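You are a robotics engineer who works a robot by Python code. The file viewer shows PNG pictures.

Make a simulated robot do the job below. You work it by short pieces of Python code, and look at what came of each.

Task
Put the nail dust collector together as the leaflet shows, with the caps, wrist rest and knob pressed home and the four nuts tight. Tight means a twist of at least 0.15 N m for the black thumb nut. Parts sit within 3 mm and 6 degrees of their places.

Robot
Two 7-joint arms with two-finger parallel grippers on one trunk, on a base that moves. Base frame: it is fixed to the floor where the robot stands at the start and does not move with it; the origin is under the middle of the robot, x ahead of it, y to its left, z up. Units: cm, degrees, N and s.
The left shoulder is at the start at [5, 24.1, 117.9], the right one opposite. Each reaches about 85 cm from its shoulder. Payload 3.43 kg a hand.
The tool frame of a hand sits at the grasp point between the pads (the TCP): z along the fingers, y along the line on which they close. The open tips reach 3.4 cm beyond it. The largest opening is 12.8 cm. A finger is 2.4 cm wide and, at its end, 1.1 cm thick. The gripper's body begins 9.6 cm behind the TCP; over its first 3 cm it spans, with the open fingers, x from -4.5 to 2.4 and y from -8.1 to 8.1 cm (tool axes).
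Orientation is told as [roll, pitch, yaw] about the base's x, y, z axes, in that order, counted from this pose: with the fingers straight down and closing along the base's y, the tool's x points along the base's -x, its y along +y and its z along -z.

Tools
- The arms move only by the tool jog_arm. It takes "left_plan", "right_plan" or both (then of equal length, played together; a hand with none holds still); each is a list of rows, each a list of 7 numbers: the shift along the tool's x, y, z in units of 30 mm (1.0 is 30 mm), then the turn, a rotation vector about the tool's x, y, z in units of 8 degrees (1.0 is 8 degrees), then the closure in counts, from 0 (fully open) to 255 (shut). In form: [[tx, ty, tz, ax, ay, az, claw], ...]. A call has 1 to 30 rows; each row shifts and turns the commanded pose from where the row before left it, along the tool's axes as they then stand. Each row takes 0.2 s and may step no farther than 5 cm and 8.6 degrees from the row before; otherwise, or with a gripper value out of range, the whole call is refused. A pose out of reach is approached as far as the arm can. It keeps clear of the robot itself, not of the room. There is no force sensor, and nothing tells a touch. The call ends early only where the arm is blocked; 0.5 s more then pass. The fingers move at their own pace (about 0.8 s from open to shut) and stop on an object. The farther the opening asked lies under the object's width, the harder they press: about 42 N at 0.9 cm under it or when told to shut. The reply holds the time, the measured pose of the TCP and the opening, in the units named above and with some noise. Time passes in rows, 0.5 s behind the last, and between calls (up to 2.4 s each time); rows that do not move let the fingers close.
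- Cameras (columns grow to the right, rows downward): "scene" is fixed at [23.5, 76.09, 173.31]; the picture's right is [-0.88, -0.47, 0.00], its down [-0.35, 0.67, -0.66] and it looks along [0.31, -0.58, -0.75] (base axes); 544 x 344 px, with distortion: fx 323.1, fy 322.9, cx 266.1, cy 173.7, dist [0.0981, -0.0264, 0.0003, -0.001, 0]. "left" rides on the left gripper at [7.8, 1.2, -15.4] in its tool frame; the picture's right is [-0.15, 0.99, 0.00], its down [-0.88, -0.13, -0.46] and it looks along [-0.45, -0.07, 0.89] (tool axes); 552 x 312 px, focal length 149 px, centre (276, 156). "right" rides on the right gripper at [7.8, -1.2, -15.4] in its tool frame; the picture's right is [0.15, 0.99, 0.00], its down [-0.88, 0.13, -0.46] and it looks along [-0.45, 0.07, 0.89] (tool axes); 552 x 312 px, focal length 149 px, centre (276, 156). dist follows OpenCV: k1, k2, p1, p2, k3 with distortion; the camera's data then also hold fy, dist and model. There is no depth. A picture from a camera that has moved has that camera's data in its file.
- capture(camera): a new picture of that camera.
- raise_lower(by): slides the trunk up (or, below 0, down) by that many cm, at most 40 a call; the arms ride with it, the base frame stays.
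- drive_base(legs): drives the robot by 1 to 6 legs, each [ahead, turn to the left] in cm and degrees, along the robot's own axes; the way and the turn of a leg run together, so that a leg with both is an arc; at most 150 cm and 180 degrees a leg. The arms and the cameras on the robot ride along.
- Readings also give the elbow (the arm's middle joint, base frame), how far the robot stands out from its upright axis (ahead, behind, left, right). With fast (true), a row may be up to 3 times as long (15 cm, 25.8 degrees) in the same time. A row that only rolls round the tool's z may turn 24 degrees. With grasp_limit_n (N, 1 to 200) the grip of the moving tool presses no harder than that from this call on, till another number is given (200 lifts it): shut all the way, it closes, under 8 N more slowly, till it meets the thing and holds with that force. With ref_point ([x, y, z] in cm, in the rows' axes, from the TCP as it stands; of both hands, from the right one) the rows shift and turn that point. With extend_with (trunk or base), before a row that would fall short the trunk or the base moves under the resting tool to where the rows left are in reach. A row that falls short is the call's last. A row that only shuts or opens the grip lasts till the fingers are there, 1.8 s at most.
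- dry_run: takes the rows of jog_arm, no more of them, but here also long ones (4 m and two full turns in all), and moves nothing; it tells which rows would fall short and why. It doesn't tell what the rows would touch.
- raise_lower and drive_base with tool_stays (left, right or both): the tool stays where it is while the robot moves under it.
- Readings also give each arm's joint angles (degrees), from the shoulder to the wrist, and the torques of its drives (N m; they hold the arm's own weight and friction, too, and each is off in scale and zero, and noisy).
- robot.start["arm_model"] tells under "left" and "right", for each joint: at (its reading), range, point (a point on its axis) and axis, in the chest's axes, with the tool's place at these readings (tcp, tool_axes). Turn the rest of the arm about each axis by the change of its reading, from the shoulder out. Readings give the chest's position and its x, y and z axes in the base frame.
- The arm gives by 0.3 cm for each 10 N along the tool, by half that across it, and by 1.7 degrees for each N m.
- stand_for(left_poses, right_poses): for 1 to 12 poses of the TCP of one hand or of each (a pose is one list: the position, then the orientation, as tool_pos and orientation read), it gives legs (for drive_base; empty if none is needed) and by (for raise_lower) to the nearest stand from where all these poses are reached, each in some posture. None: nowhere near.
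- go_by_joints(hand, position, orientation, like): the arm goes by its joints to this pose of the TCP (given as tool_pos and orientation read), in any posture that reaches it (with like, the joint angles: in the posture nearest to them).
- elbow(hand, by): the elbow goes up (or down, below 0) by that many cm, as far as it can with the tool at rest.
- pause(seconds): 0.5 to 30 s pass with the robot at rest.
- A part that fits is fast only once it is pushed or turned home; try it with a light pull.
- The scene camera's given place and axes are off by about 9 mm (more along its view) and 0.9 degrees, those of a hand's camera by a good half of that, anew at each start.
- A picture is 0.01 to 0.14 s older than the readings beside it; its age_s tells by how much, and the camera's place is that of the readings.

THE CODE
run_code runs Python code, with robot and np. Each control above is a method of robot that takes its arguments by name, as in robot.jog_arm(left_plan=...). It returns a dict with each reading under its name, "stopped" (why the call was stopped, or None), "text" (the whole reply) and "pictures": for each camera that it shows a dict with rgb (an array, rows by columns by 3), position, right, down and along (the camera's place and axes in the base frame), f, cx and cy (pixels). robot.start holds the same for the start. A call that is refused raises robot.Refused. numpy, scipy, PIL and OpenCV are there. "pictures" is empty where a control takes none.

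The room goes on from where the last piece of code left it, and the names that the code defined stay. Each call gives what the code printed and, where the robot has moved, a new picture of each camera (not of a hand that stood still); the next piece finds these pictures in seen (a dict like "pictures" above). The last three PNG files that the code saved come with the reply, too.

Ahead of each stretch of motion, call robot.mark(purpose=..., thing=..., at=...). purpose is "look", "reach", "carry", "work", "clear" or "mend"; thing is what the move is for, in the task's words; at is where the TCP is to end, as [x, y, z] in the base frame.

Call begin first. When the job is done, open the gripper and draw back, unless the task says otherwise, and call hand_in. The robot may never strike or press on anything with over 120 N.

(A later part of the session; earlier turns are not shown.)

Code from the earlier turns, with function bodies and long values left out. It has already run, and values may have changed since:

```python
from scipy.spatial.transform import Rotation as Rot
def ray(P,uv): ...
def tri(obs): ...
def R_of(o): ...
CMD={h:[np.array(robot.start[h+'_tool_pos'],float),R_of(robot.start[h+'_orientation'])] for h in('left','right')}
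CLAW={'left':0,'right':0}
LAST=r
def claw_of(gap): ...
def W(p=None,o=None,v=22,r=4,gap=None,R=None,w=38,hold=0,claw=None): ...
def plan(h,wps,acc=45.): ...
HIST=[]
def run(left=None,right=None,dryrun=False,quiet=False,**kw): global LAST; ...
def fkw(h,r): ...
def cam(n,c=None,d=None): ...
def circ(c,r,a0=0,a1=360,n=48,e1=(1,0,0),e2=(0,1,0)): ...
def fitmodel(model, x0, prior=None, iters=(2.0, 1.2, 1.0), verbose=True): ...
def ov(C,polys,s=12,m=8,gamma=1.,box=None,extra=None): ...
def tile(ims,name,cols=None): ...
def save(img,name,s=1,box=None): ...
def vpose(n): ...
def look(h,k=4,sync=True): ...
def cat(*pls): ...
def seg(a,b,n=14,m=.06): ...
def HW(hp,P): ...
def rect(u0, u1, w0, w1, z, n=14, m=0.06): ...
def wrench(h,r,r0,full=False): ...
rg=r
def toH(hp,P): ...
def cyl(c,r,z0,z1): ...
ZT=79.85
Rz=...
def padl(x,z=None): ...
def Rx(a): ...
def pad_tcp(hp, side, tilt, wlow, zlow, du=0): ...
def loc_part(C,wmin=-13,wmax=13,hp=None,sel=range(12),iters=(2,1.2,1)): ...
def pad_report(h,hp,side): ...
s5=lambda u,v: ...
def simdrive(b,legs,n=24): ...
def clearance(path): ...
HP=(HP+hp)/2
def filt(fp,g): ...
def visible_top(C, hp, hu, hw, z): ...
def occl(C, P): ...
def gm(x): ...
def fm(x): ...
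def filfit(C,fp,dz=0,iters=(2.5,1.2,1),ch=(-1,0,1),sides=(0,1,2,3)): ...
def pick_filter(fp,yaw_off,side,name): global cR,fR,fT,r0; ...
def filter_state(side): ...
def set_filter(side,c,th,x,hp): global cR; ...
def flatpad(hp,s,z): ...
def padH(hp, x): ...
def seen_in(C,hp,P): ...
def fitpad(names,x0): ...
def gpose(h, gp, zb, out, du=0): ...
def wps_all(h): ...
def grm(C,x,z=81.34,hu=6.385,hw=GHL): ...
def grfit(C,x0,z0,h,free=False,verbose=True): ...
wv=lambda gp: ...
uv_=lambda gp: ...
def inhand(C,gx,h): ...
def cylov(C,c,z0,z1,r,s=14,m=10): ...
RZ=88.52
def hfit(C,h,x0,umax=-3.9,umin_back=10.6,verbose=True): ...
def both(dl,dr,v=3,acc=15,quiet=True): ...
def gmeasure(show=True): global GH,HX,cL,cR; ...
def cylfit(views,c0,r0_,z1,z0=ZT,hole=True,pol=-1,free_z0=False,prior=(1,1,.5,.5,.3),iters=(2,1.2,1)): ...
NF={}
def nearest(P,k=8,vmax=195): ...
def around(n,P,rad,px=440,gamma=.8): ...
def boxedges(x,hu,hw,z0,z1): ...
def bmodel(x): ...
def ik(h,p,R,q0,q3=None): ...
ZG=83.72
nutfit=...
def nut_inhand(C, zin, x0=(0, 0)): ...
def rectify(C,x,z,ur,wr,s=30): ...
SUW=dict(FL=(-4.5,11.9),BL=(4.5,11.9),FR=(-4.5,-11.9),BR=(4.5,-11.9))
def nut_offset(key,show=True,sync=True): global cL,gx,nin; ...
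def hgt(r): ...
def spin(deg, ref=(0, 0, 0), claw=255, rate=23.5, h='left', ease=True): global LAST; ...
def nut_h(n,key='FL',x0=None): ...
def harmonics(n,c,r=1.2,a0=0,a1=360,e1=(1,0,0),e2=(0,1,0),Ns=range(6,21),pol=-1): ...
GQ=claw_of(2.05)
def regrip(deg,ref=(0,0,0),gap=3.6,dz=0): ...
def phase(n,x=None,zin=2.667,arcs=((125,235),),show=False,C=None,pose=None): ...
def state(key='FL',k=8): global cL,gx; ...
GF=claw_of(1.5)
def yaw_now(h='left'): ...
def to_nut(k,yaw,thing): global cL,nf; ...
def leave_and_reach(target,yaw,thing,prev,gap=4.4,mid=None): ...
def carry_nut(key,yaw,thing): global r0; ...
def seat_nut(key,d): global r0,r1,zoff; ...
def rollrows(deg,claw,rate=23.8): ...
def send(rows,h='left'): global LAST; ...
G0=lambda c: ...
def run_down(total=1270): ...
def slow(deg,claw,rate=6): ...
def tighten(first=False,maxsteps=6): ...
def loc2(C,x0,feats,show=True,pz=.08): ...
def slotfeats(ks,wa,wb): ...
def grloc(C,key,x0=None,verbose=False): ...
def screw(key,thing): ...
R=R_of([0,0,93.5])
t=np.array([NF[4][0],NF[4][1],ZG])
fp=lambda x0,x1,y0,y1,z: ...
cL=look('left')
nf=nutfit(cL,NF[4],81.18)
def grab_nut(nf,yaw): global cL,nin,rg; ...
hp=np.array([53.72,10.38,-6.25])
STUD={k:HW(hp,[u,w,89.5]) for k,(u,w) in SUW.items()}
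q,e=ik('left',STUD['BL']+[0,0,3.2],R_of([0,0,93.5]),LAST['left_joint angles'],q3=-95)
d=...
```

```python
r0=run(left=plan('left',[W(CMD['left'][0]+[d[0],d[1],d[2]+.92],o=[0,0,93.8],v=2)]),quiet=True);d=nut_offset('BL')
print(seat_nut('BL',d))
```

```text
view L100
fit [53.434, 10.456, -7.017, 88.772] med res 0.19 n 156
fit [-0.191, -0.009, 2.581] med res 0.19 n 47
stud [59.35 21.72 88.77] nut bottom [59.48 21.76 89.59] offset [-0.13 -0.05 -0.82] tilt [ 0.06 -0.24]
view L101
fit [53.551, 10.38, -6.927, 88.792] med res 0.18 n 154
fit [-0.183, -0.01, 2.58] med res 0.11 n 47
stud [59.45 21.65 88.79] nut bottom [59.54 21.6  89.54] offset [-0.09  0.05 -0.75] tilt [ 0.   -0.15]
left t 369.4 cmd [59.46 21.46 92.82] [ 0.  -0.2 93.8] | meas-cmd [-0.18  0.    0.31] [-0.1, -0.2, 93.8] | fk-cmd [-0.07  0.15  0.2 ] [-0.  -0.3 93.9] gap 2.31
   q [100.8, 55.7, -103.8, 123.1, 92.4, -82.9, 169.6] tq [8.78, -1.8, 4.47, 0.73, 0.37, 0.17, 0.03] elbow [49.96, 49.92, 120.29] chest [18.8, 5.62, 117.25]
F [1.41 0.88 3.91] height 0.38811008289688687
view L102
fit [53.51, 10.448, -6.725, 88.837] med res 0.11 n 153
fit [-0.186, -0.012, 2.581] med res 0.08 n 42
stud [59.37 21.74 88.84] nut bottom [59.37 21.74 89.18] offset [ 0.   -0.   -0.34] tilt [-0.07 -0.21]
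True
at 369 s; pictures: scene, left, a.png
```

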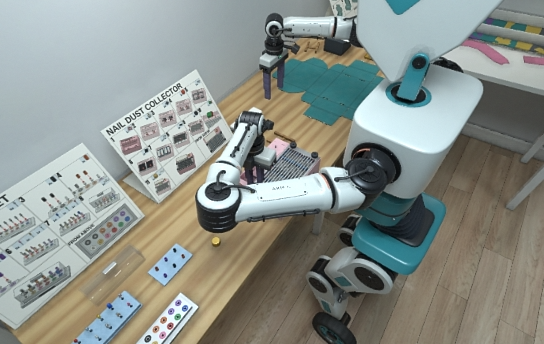

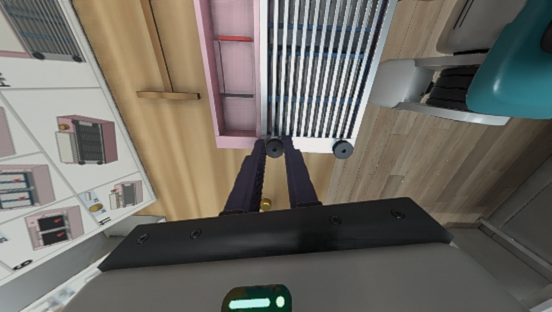

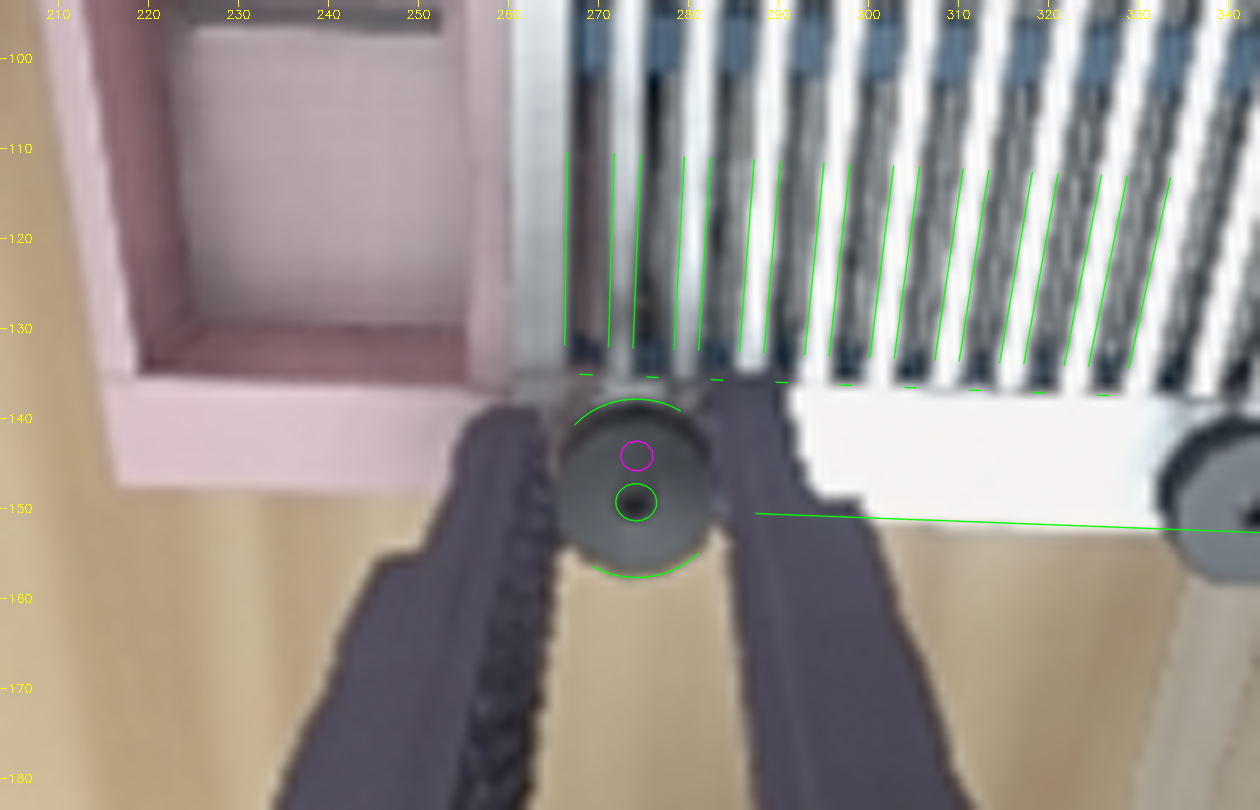

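```python
REF=np.array([-.17,0,0])
def send(rows,h='left'):
    global LAST
    r=robot.jog_arm(**{h+'_plan':rows},ref_point=[float(v) for v in REF]);LAST=r;deg=sum(x[5] for x in rows)*8
    p,R=CMD[h];R2=R@Rot.from_euler('z',deg,degrees=True).as_matrix();CMD[h]=[p+R@REF-R2@REF,R2];CLAW[h]=rows[-1][6]
    HIST.append((({k:(CMD[k][0].copy(),CMD[k][1].copy()) for k in CMD}),r,[h]))
    pf,Rf=fkw(h,r);lag=Rot.from_matrix(Rf.T@CMD[h][1]).as_rotvec(degrees=True)[2]
    print('t',r['clock'],'turn %.0f'%deg,'j7',r[h+'_joint angles'][6],'tq7',r[h+'_joint torques'][6],'lag %.1f'%lag,'gap',r[h+'_finger_gap'],'height %.2f'%hgt(r),'F',wrench(h,r,r0),'fk-cmd',pf-CMD[h][0])
    if r['stopped']: print('STOPPED',r['stopped'],r['text']);raise RuntimeError('stopped')
    return r
def tighten(maxsteps=6):
    tq=LAST['left_joint torques'][6];tot=0;pk=tq
    for i in range(maxsteps):
        room=LAST['left_joint angles'][6]+171
        a=min(room,22 if pk>-.12 else (16 if pk>-.2 else 11))
        if a<5: print('out of range');return False
        r=send(slow(a,GF));tot+=a;tq=r['left_joint torques'][6];pk=min(pk,tq)
        if tq<=-.29: print('tight after',tot);return True
    return False
print(screw('BL','fourth black nut'));state('BL')
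```

```text
every row is in reach
t 373.0 turn 339 j7 -169.1 tq7 -0.06 lag -0.1 gap 2.27 height 0.31 F [2.26 3.78 3.68] fk-cmd [-0.06  0.09  0.12]
t 378.0 turn -338 j7 168.5 tq7 -0.02 lag -0.5 gap 2.4 height 0.26 F [ 1.64 -0.04 -0.09] fk-cmd [-0.07  0.05  0.07]
t 381.7 turn 338 j7 -169.1 tq7 0.02 lag -0.5 gap 2.4 height 0.28 F [0.59 3.49 0.1 ] fk-cmd [-0.14  0.07  0.09]
t 386.4 turn -338 j7 169.3 tq7 0.03 lag -0.3 gap 2.27 height 0.19 F [-0.44 -0.31 -0.66] fk-cmd [-0.09 -0.09  0.  ]
t 390.0 turn 338 j7 -169.0 tq7 -0.04 lag -0.4 gap 2.28 height 0.18 F [ 1.79  1.3  -0.32] fk-cmd [-0.19  0.08 -0.01]
t 394.7 turn -338 j7 169.4 tq7 0.07 lag -0.3 gap 2.43 height 0.20 F [-0.85 -0.92 -0.74] fk-cmd [-0.13 -0.01  0.01]
t 398.3 turn 338 j7 -169.1 tq7 0.0 lag -0.2 gap 2.43 height 0.26 F [ 2.17 -2.21 -3.38] fk-cmd [-0.08 -0.12  0.06]
t 401.8 turn -180 j7 10.4 tq7 0.01 lag -0.2 gap 2.36 height 0.24 F [ 0.82 -0.17 -1.09] fk-cmd [-0.18  0.01  0.04]
t 403.2 turn 87 j7 -77.2 tq7 -0.07 lag -0.4 gap 2.36 height 0.20 F [-2.81  1.47  1.11] fk-cmd [-0.36 -0.04  0.01]
total 1440
t 404.3 turn 22 j7 -98.5 tq7 -0.28 lag 0.1 gap 2.36 height 0.19 F [-1.86  3.13 -1.38] fk-cmd [-0.34  0.01 -0.  ]
t 405.0 turn 11 j7 -110.0 tq7 -0.3 lag -0.1 gap 2.36 height 0.18 F [-3.8   4.8   1.52] fk-cmd [-0.28  0.   -0.01]
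tight after 33
True
view L103
L103 yaw 175 inhand [-0.01 -0.02  1.16] grille [53.47 10.47 -6.74 88.95] nut top over grille 1.289 side miss [-0.02 -0.06]
L103 yaw 175.0 [ 0.03 -0.02] amp 0.009 res 0.015 corner in hand 19.7 world 14.7 | amp 0.007 res 0.016 corner in hand 12.8 world 7.8
at 405 s; pictures: scene, left, a.png
```

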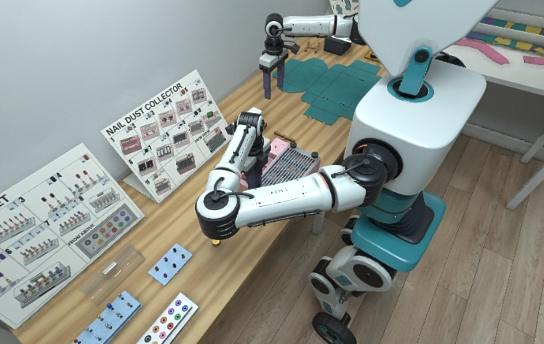

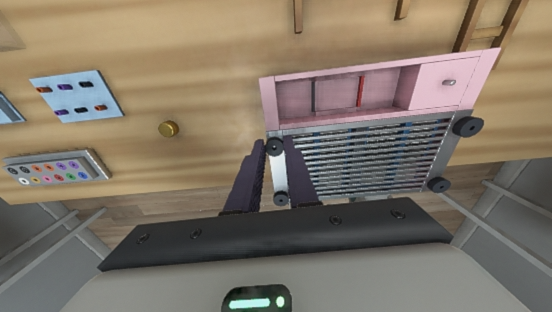

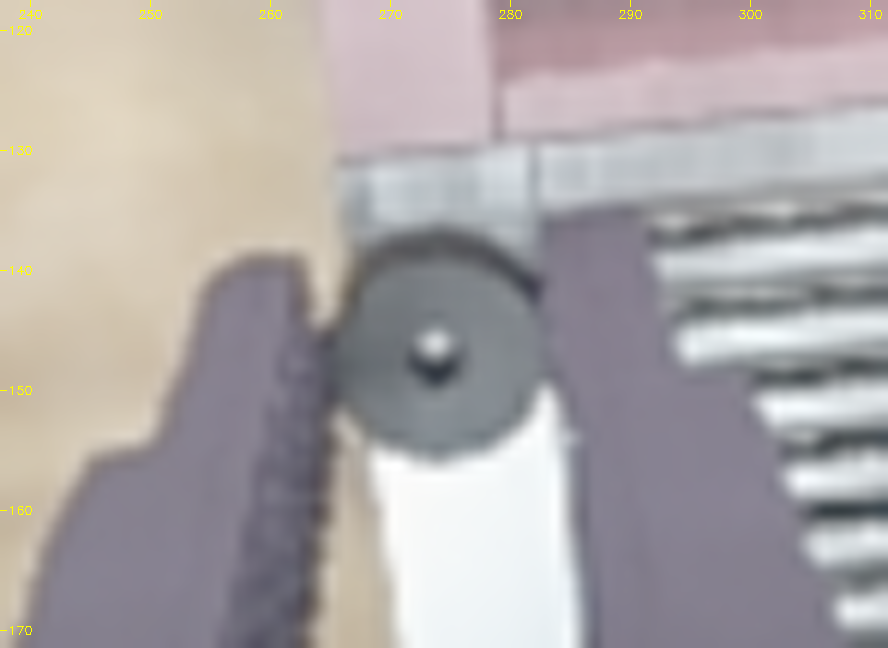

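```python
tile([around(n,HW(hp,[9.5,3,85.5]),7,860) for n in['L103','L102','L88','R58']],'a.png',2)
print(nearest([85.2,-15.5,81.5],14,vmax=215))
tile([around(n,[85.2,-15.5,81.5],11,860,gamma=1.2) for n in['R66','L87','L93','L2']],'b.png',2)
```

```text
[(24.8, 'R47'), (26.7, 'R9'), (27.4, 'R59'), (27.4, 'R60'), (28.6, 'R61'), (28.7, 'R58'), (30.8, 'R39'), (30.9, 'R40'), (31.6, 'R38'), (36.4, 'R66'), (39.4, 'L89'), (41.3, 'R15'), (41.3, 'R16'), (41.3, 'R17')]
at 405 s; pictures: a.png, b.png
```

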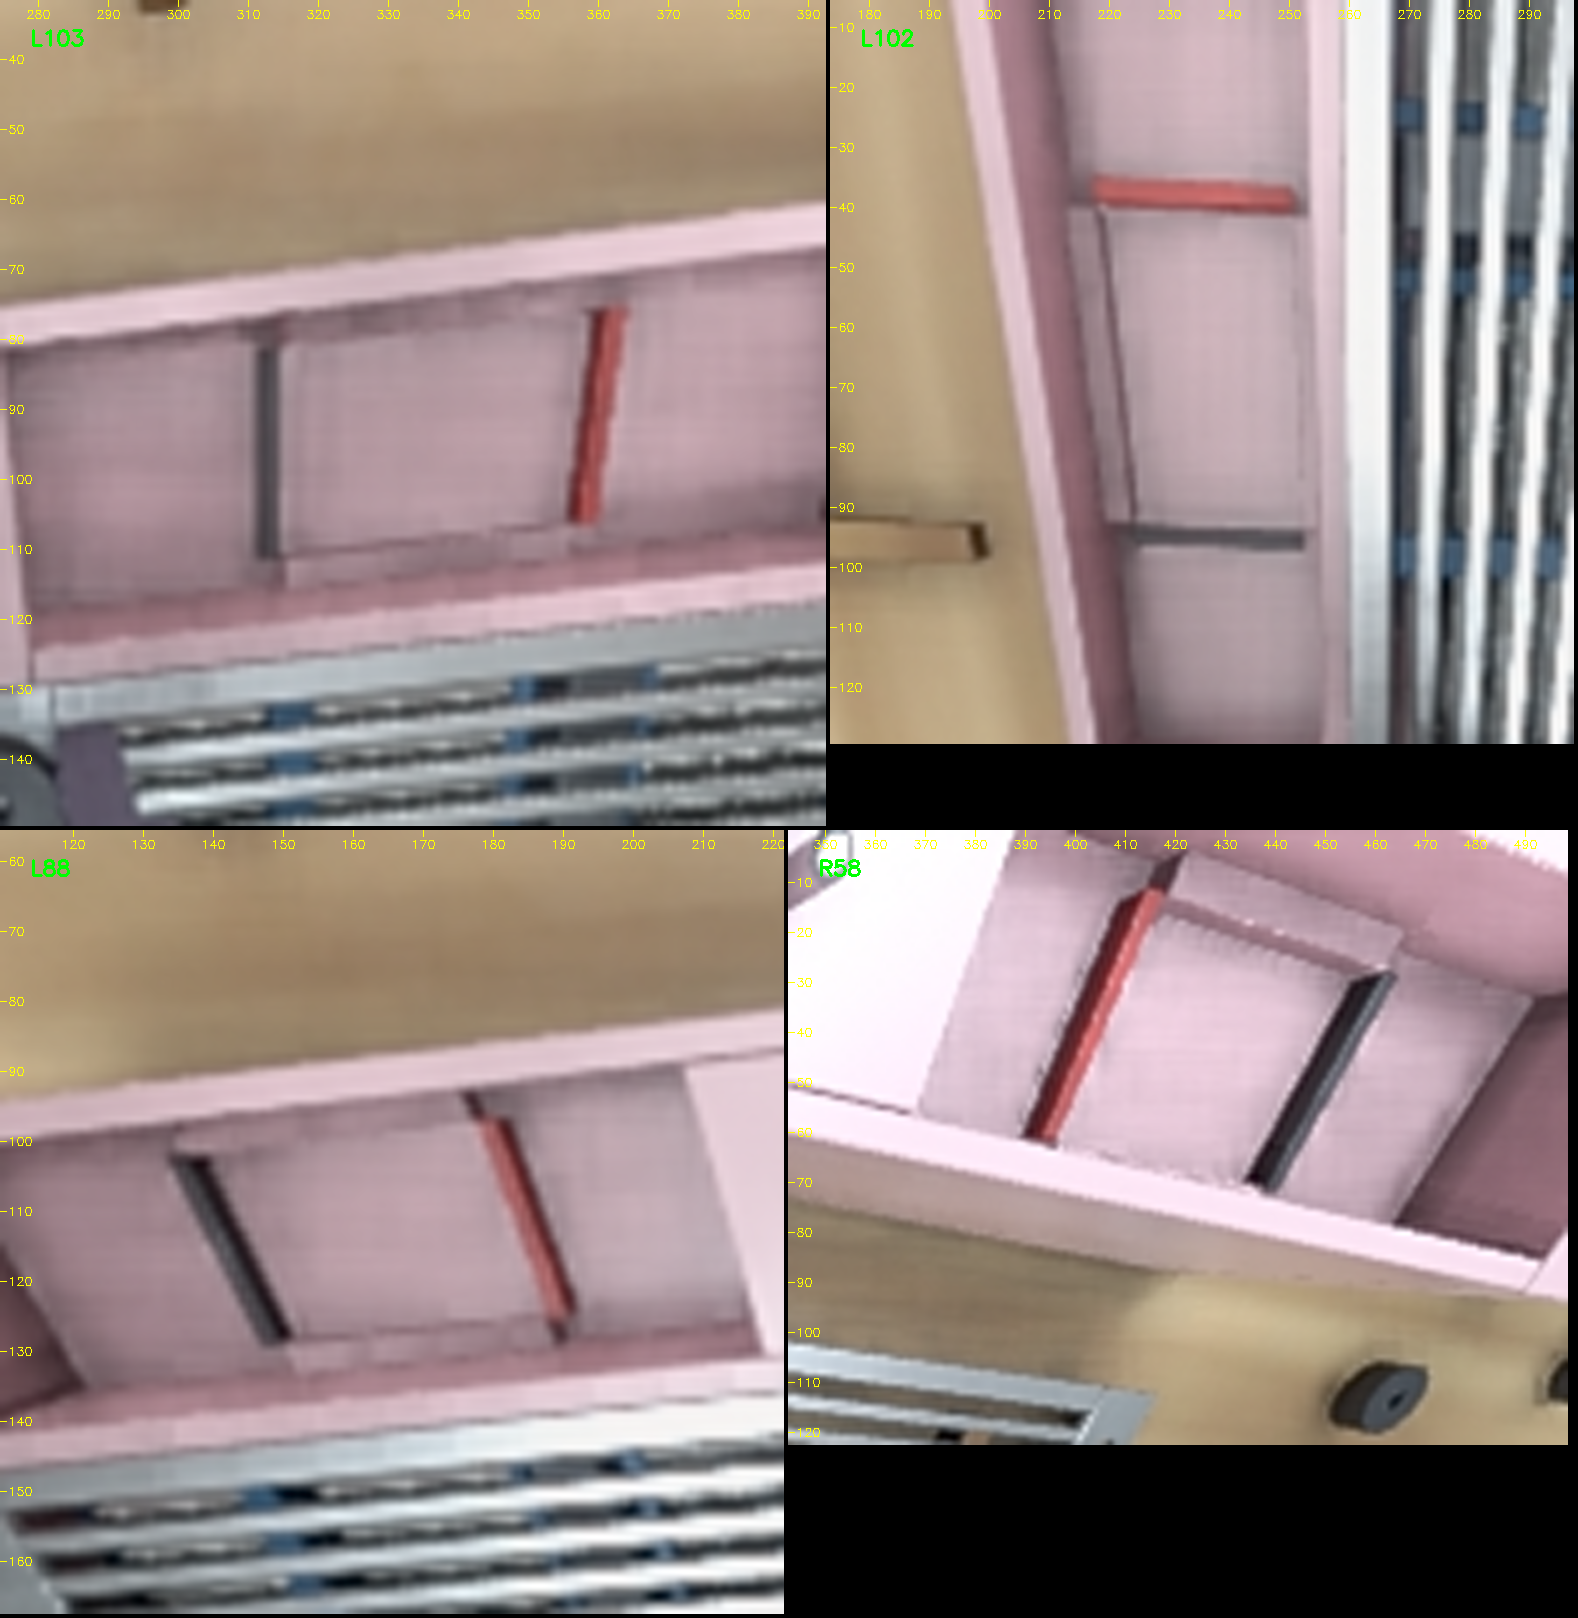

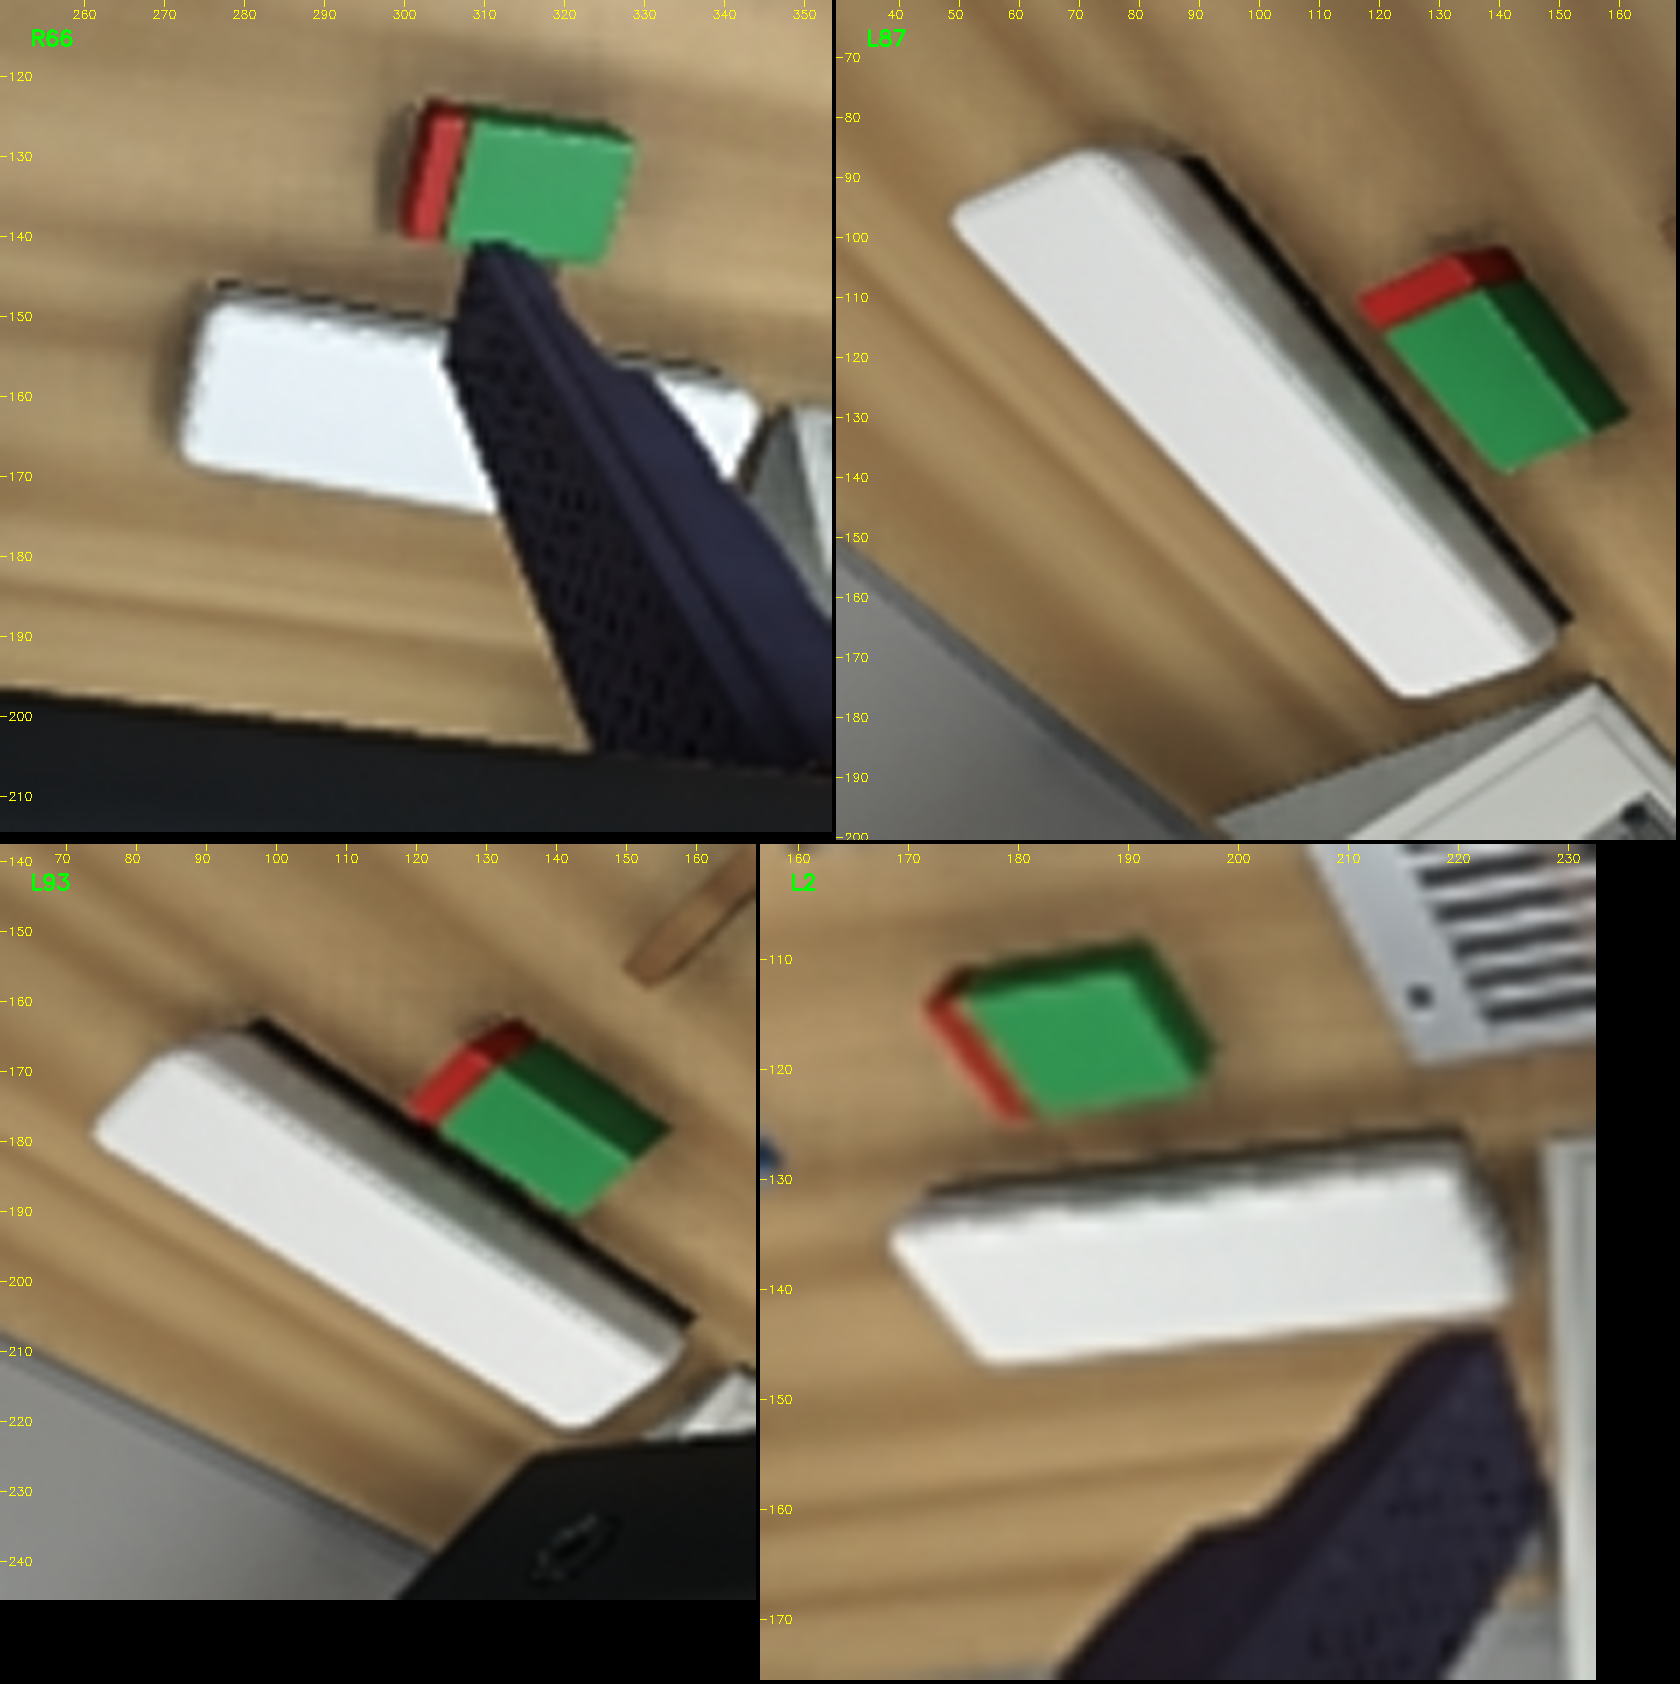

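```python
bayF=[(P,{}) for P in rect(6.99,11.99,-5.05,11.02,RZ,n=24,m=.04)]+[(seg([12.6,-12.82,RZ],[12.6,12.82,RZ],30),{}),(seg([7,12.82,RZ],[12.6,12.82,RZ],8),{}),(seg([7,-12.82,RZ],[12.6,-12.82,RZ],8),{})]
HV={}
for n in['L103','L102','L88','R58','L56','R7','L11']:
    HV[n]=loc2(cam(n),hp if n in('L103','L102','L88') else HP,bayF,pz=.05)[0]
def triH(obs):
    A=np.zeros((3,3));b=np.zeros(3)
    for n,uv in obs:
        C=cam(n);x=HV[n];Q=Rz(x[2]).T;d=Q@ray(C,uv);o=Q@(C['position']-[x[0],x[1],x[3]]);M=np.eye(3)-np.outer(d,d);A+=M;b+=M@o
    return np.linalg.solve(A,b)
print('red front, left top',triH([('R58',(419,12.5)),('L102',(251,41)),('L103',(357,106.5)),('L88',(189.5,125))]))
print('black front, left top',triH([('R58',(464,28.5)),('L102',(252.5,97)),('L103',(311,111.7)),('L88',(146.3,129))]))
print('floor corner front left',triH([('R58',(491.5,33)),('L88',(121.5,135.3))]))
def boxF(u0,u1,w0,w1,z0,z1,cq):
    # visible edges of a box, camera at cq (housing frame)
    T=rect(u0,u1,w0,w1,z1,n=10,m=.12);B=rect(u0,u1,w0,w1,z0,n=10,m=.12);L=list(T)
    if cq[1]<w0-2: L.append(B[0])
    if cq[1]>w1+2: L.append(B[2])
    return L
def cmodel(x):
    L=[]
    for n in['L103','L102','L88','R58','L56']:
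        C=cam(n);h_=HV[n];cq=toH(h_,C['position'])
        for w0,w1 in((x[4]-x[6],x[4]),(x[5],x[5]+x[6])):
            for i,P in enumerate(boxF(x[2],x[3],w0,w1,x[0],x[1],cq)):
                if i==1 and n in('R58','L56'): continue
                if i in(1,3): P=P[3:7]
                L.append((C,HW(h_,P+[0,0,h_[3]]),dict(mask=True,minmag=5)))
    return L
a_=triH([('R58',(419,12.5)),('L102',(251,41)),('L103',(357,106.5)),('L88',(189.5,125))]);b_=triH([('R58',(464,28.5)),('L102',(252.5,97)),('L103',(311,111.7)),('L88',(146.3,129))])
zt=(a_[2]+b_[2])/2
CF=fitmodel(cmodel,[zt-.5,zt,7.65,11.35,a_[1],b_[1]-.3,.3],prior=[.5,.5,.3,.3,.3,.3,.1],iters=(1.5,1,1))
tile([ov(cam(n),[m[1] for m in cmodel(CF) if np.allclose(m[0]['position'],cam(n)['position'])],s=8) for n in['L103','L102','L88','R58']],'a.png',2)
```

```text
fit [53.554, 10.273, -6.061, -0.018] med res 0.19 n 73
fit [53.539, 10.37, -6.296, 0.124] med res 0.20 n 93
fit [53.668, 10.409, -5.965, -0.042] med res 0.10 n 146
fit [53.761, 10.409, -6.265, 0.043] med res 0.20 n 121
fit [53.7, 10.291, -6.335, -0.054] med res 0.29 n 101
fit [53.717, 10.363, -6.285, 0.011] med res 0.10 n 89
fit [53.653, 10.38, -6.449, 0.142] med res 0.12 n 82
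red front, left top [ 7.57  0.14 86.18]
black front, left top [ 7.61  6.34 86.16]
floor corner front left [ 6.94 11.28 85.46]
Traceback (most recent call last):
  File "code158", line 31, in <module>
    CF=fitmodel(cmodel,[zt-.5,zt,7.65,11.35,a_[1],b_[1]-.3,.3],prior=[.5,.5,.3,.3,.3,.3,.1],iters=(1.5,1,1))
  File "code25", line 25, in fitmodel
    s=least_squares(f,x,loss='soft_l1',f_scale=.3);x=s.x
  File "code25", line 22, in f
    o=[((proj(m[0],m[1])-e[0])*e[1]).sum(1)[e[2]] for m,e in zip(model(z),E)]
         ~~~~~~~~~~~~~~~^~~~~
ValueError: operands could not be broadcast together with shapes (4,2) (10,2)
at 405 s; pictures: none, as the robot has not moved
```

```python
def boxF(u0,u1,w0,w1,z0,z1,side):
    T=rect(u0,u1,w0,w1,z1,n=10,m=.12);B=rect(u0,u1,w0,w1,z0,n=10,m=.12);L=list(T)
    if side<0: L.append(B[0])
    if side>0: L.append(B[2])
    return L
def cmodel(x):
    L=[]
    for n in['L103','L102','L88','R58','L56']:
        C=cam(n);h_=HV[n];cq=toH(h_,C['position'])
        for (w0,w1),wc in(((x[4]-x[6],x[4]),0),((x[5],x[5]+x[6]),6)):
            side=0 if abs(cq[1]-wc)<6 else np.sign(cq[1]-wc)
            for i,P in enumerate(boxF(x[2],x[3],w0,w1,x[0],x[1],side)):
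                if i==1 and n in('R58','L56'): continue
                if i in(1,3): P=P[3:7]
                L.append((C,HW(h_,P+[0,0,h_[3]]),dict(mask=True,minmag=5)))
    return L
CF=fitmodel(cmodel,[85.55,86.17,7.6,11.4,.14,5.95,.4],prior=[.5,.5,.3,.3,.3,.3,.1],iters=(1.5,1,1))
tile([ov(cam(n),[m[1] for m in cmodel(CF) if np.allclose(m[0]['position'],cam(n)['position'])],s=7) for n in['L103','L102','L88','R58']],'a.png',2)
print('plug corners',tri([(cam('L87'),(90.5,86.5)),(cam('L93'),(98,162.5)),(cam('R66'),(276.5,145.5)),(cam('L2'),(172,130.7))]),tri([(cam('L87'),(152.3,163.3)),(cam('L93'),(160,205)),(cam('L2'),(220.5,125.3))]))
print('top far corners',tri([(cam('L87'),(47,96)),(cam('L93'),(72.5,178.5)),(cam('R66'),(271.3,168.7)),(cam('L2'),(177,147.2))]),tri([(cam('L87'),(124,178.3)),(cam('L93'),(141.5,222.5)),(cam('L2'),(225.3,141.7))]))
tile([around(n,[85.2,-15.5,81.5],11,860,gamma=1.2) for n in['R47','R9','L89','R15']],'b.png',2)
```

```text
fit [85.74, 86.218, 7.608, 11.359, 0.096, 5.873, 0.39] med res 0.18 n 311
plug corners (array([ 81.38, -21.78,  79.98]), [array([-0.6, -0.1]), array([-0.1, -0.3]), array([0.2, 0. ]), array([ 0.1, -0.1])]) (array([84.06, -6.37, 79.75]), [array([-0.2,  0.1]), array([ 0.2, -0.1]), array([-0.1,  0. ])])
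top far corners (array([ 86.3 , -22.89,  82.37]), [array([-1.1, -0.4]), array([-0.1,  0.1]), array([ 0.1, -0.3]), array([ 0.3, -0. ])]) (array([88.68, -6.7 , 82.65]), [array([-0.3, -0.1]), array([ 0.9, -0.2]), array([-0.2,  0.3])])
at 405 s; pictures: a.png, b.png
```

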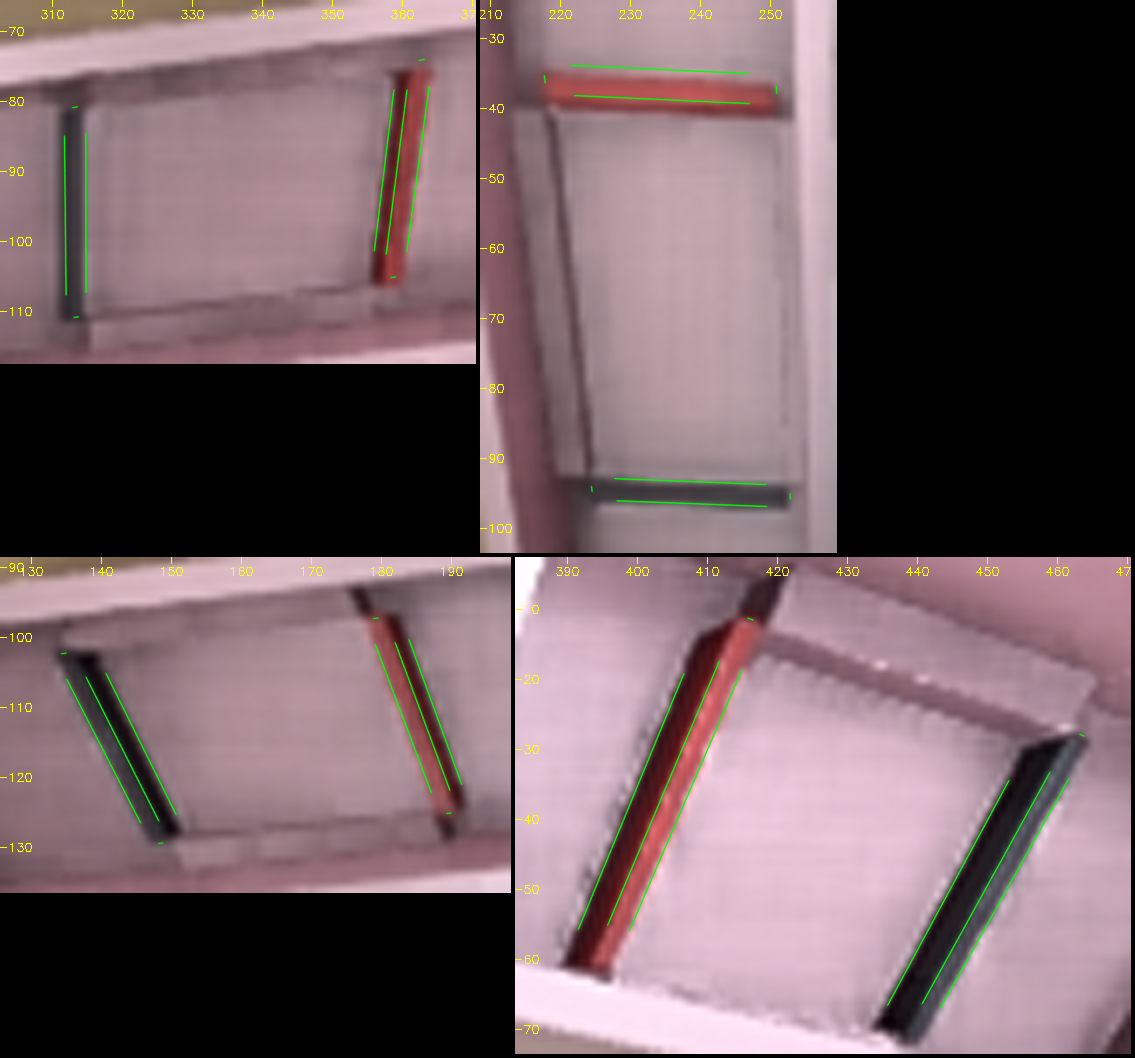

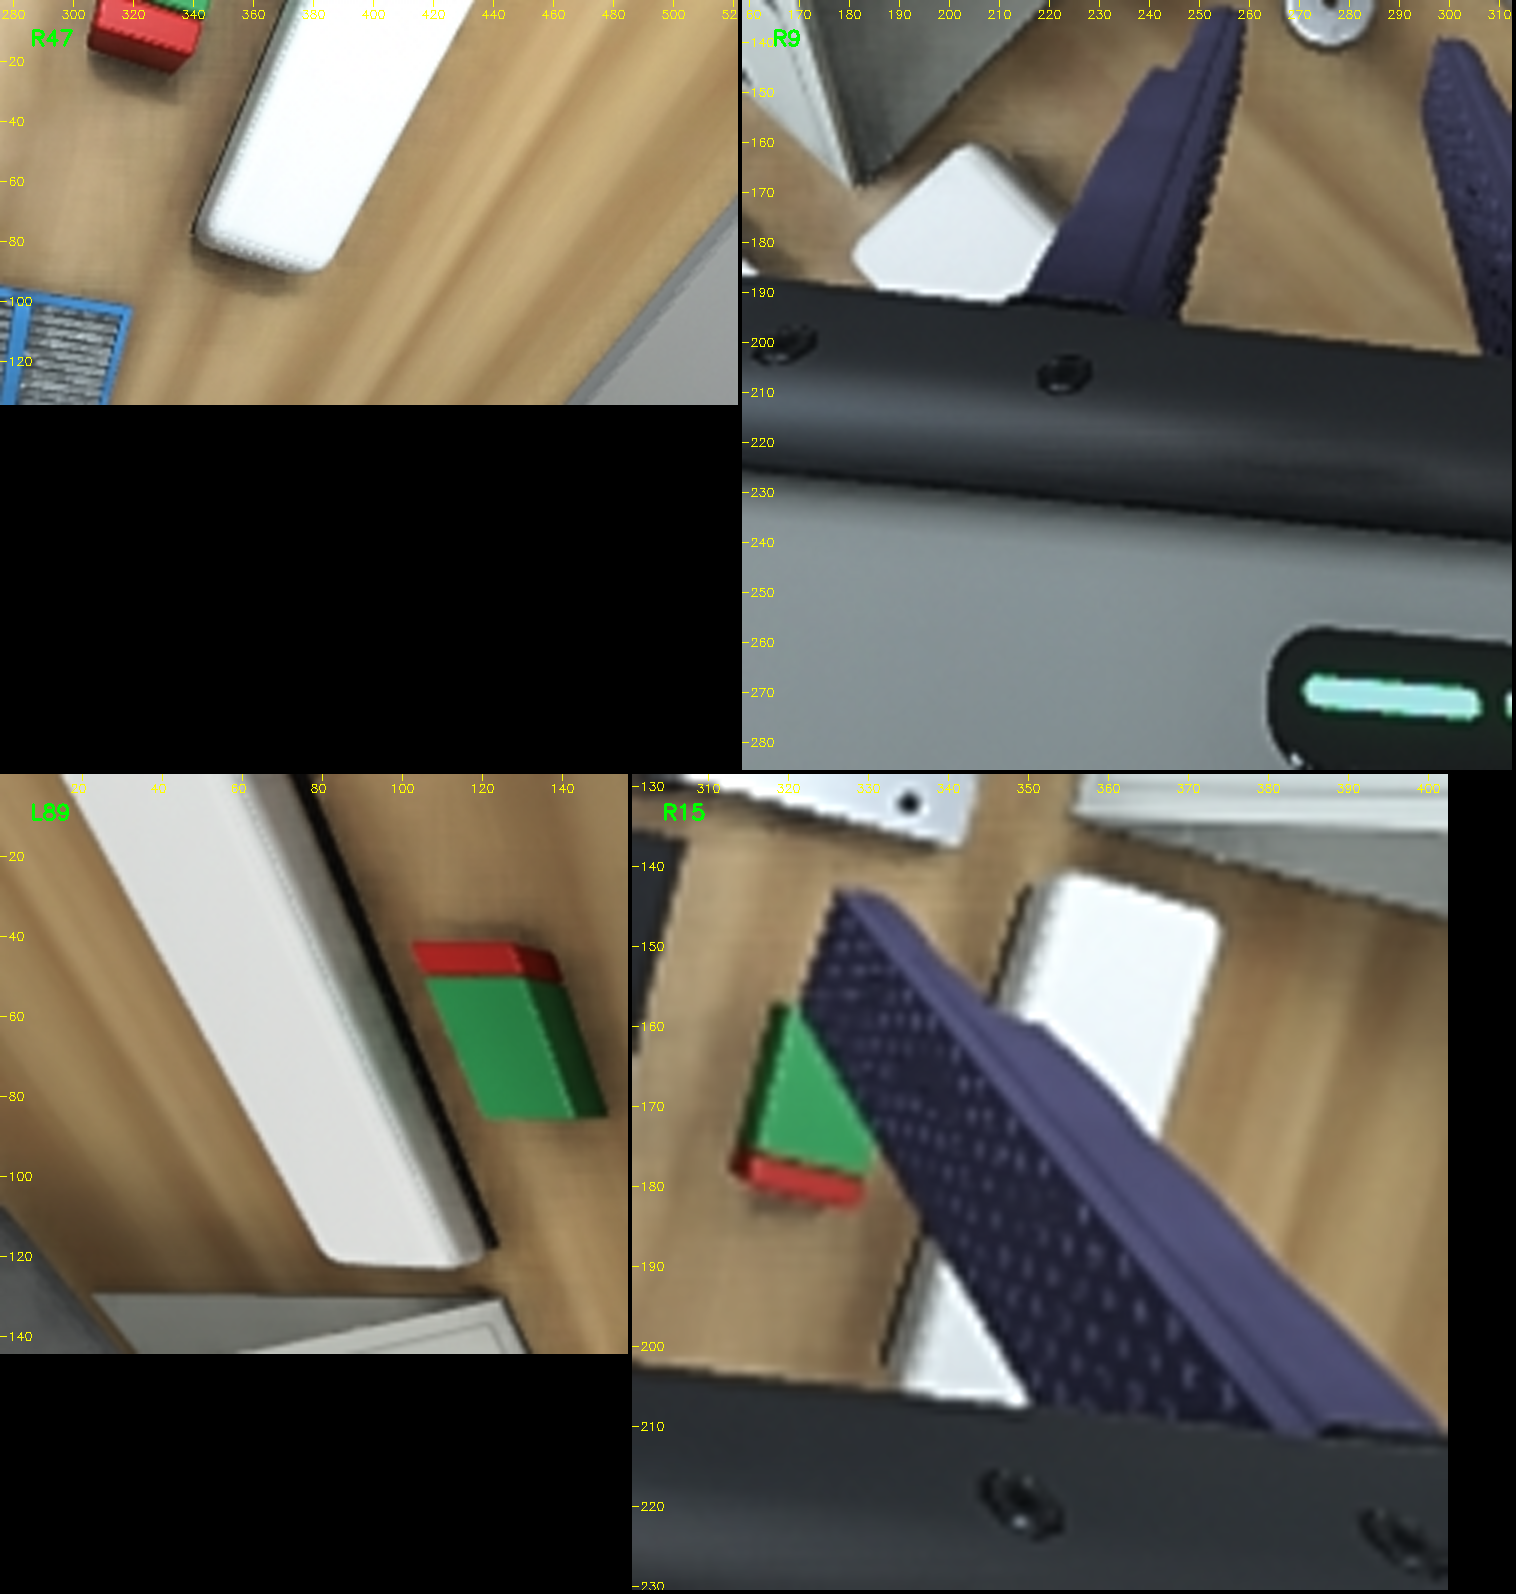

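```python
for n in['L59','L89','L90','L96']:
    HV[n]=loc2(cam(n),HP if n=='L59' else hp,bayF+[(seg([6.6,-12.82,RZ],[12.6,-12.82,RZ],12),{})],pz=.05)[0]
def smodel(x,views=('L88','L103','L56','L59','R58','L90','L96','L89')):
    L=[]
    for n in views:
        C=cam(n);h_=HV[n];c_=HW(h_,[x[0],x[1],0]);c0=HW(h_,[9.85,-8.3,0])
        d=np.array(C['position'][:2])-c0[:2];a=np.degrees(np.arctan2(d[1],d[0]));dn=d/np.linalg.norm(d);t=np.array([-dn[1],dn[0]])
        o=dict(minmag=5,pol=-1)
        L.append((C,circ([c_[0],c_[1],RZ+h_[3]],x[2],a-70,a+70,7),o));L.append((C,circ([c_[0],c_[1],x[3]+h_[3]],x[2],a+110,a+250,7),o))
        if np.linalg.norm(d)>9:
            for s in(1,-1): L.append((C,seg(list(c_[:2]+s*t*x[2])+[RZ+h_[3]],list(c_[:2]+s*t*x[2])+[x[3]+h_[3]],5,.2),dict(minmag=5)))
    return L
SF=fitmodel(smodel,[9.83,-8.25,.3,89.5],prior=[.5,.5,.1,.3],iters=(2,1.2,1))
ims=[ov(cam(n),[m[1] for m in smodel(SF,(n,))],s=14,m=7) for n in('L88','L103','L56','L59','R58','L90','L96','L89')];tile(ims,'a.png',4)
def wmodel(x,views=('R66','L87','L93','L89','L2','R47','R15','R58')):
    # x: pose, plug half sizes, cushion half sizes, top z; cushion edges rounded with radius rr
    L=[];rr=.5
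    for n in views:
        C=cam(n);cq=toH(WP0,C['position']);cz=C['position'][2];o=dict(mask=True,minmag=8)
        if cq[0]<-6: L.append((C,HW(x,seg([-x[3],-x[4],ZT],[-x[3],x[4],ZT],16)),o))
        def sil(side,half,cpos):
            # tangent of the sight line on the rounded top edge
            cu=side*(half-rr);czz=x[7]-rr;v=np.array([side*(WP0[3+ (half is None)*0]*0+1)*0+cpos-side*(H0[side_ax]-rr),cz-(82.6-rr)]);v/=np.linalg.norm(v);nrm=np.array([v[1],-v[0]])*side
            return cu+rr*nrm[0],czz+rr*nrm[1]
        for side in(1,-1):
            side_ax=0
            if side*cq[0]<2.0: u,z=sil(side,x[5],cq[0]);L.append((C,HW(x,seg([u,-7.3,z],[u,7.3,z],16)),o))
            side_ax=1
            if side*cq[1]<7.5: w,z=sil(side,x[6],cq[1]);L.append((C,HW(x,seg([-1.8,w,z],[1.8,w,z],8)),o))
    return L
WP0=np.array([85.05,-14.5,-9.6,0]);H0=[2.7,8.25]
WF=fitmodel(wmodel,[85.05,-14.5,-9.6,2.35,7.85,2.7,8.25,82.6],prior=[1,1,3,.1,.01,.3,.5,.5],iters=(3,2,1.2,1))
tile([ov(cam(n),[m[1] for m in wmodel(WF,(n,))],s=5,m=7,extra=[HW(WF,P) for P in rect(-WF[3],WF[3],-WF[4],WF[4],ZT,m=0)],gamma=1.2) for n in('R66','L87','L93','L89','L2','R47')],'b.png',3)
```

```text
fit [53.677, 10.41, -6.407, 0.059] med res 0.21 n 91
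fit [53.78, 10.348, -6.355, 0.165] med res 0.08 n 71
fit [53.77, 10.383, -6.092, -0.123] med res 0.10 n 158
fit [53.778, 10.501, -6.745, -0.151] med res 0.11 n 136
fit [9.818, -8.225, 0.278, 89.512] med res 0.21 n 138
fit [85.047, -14.35, -8.888, 2.331, 7.85, 2.494, 8.17, 82.706] med res 0.17 n 259
at 405 s; pictures: a.png, b.png
```

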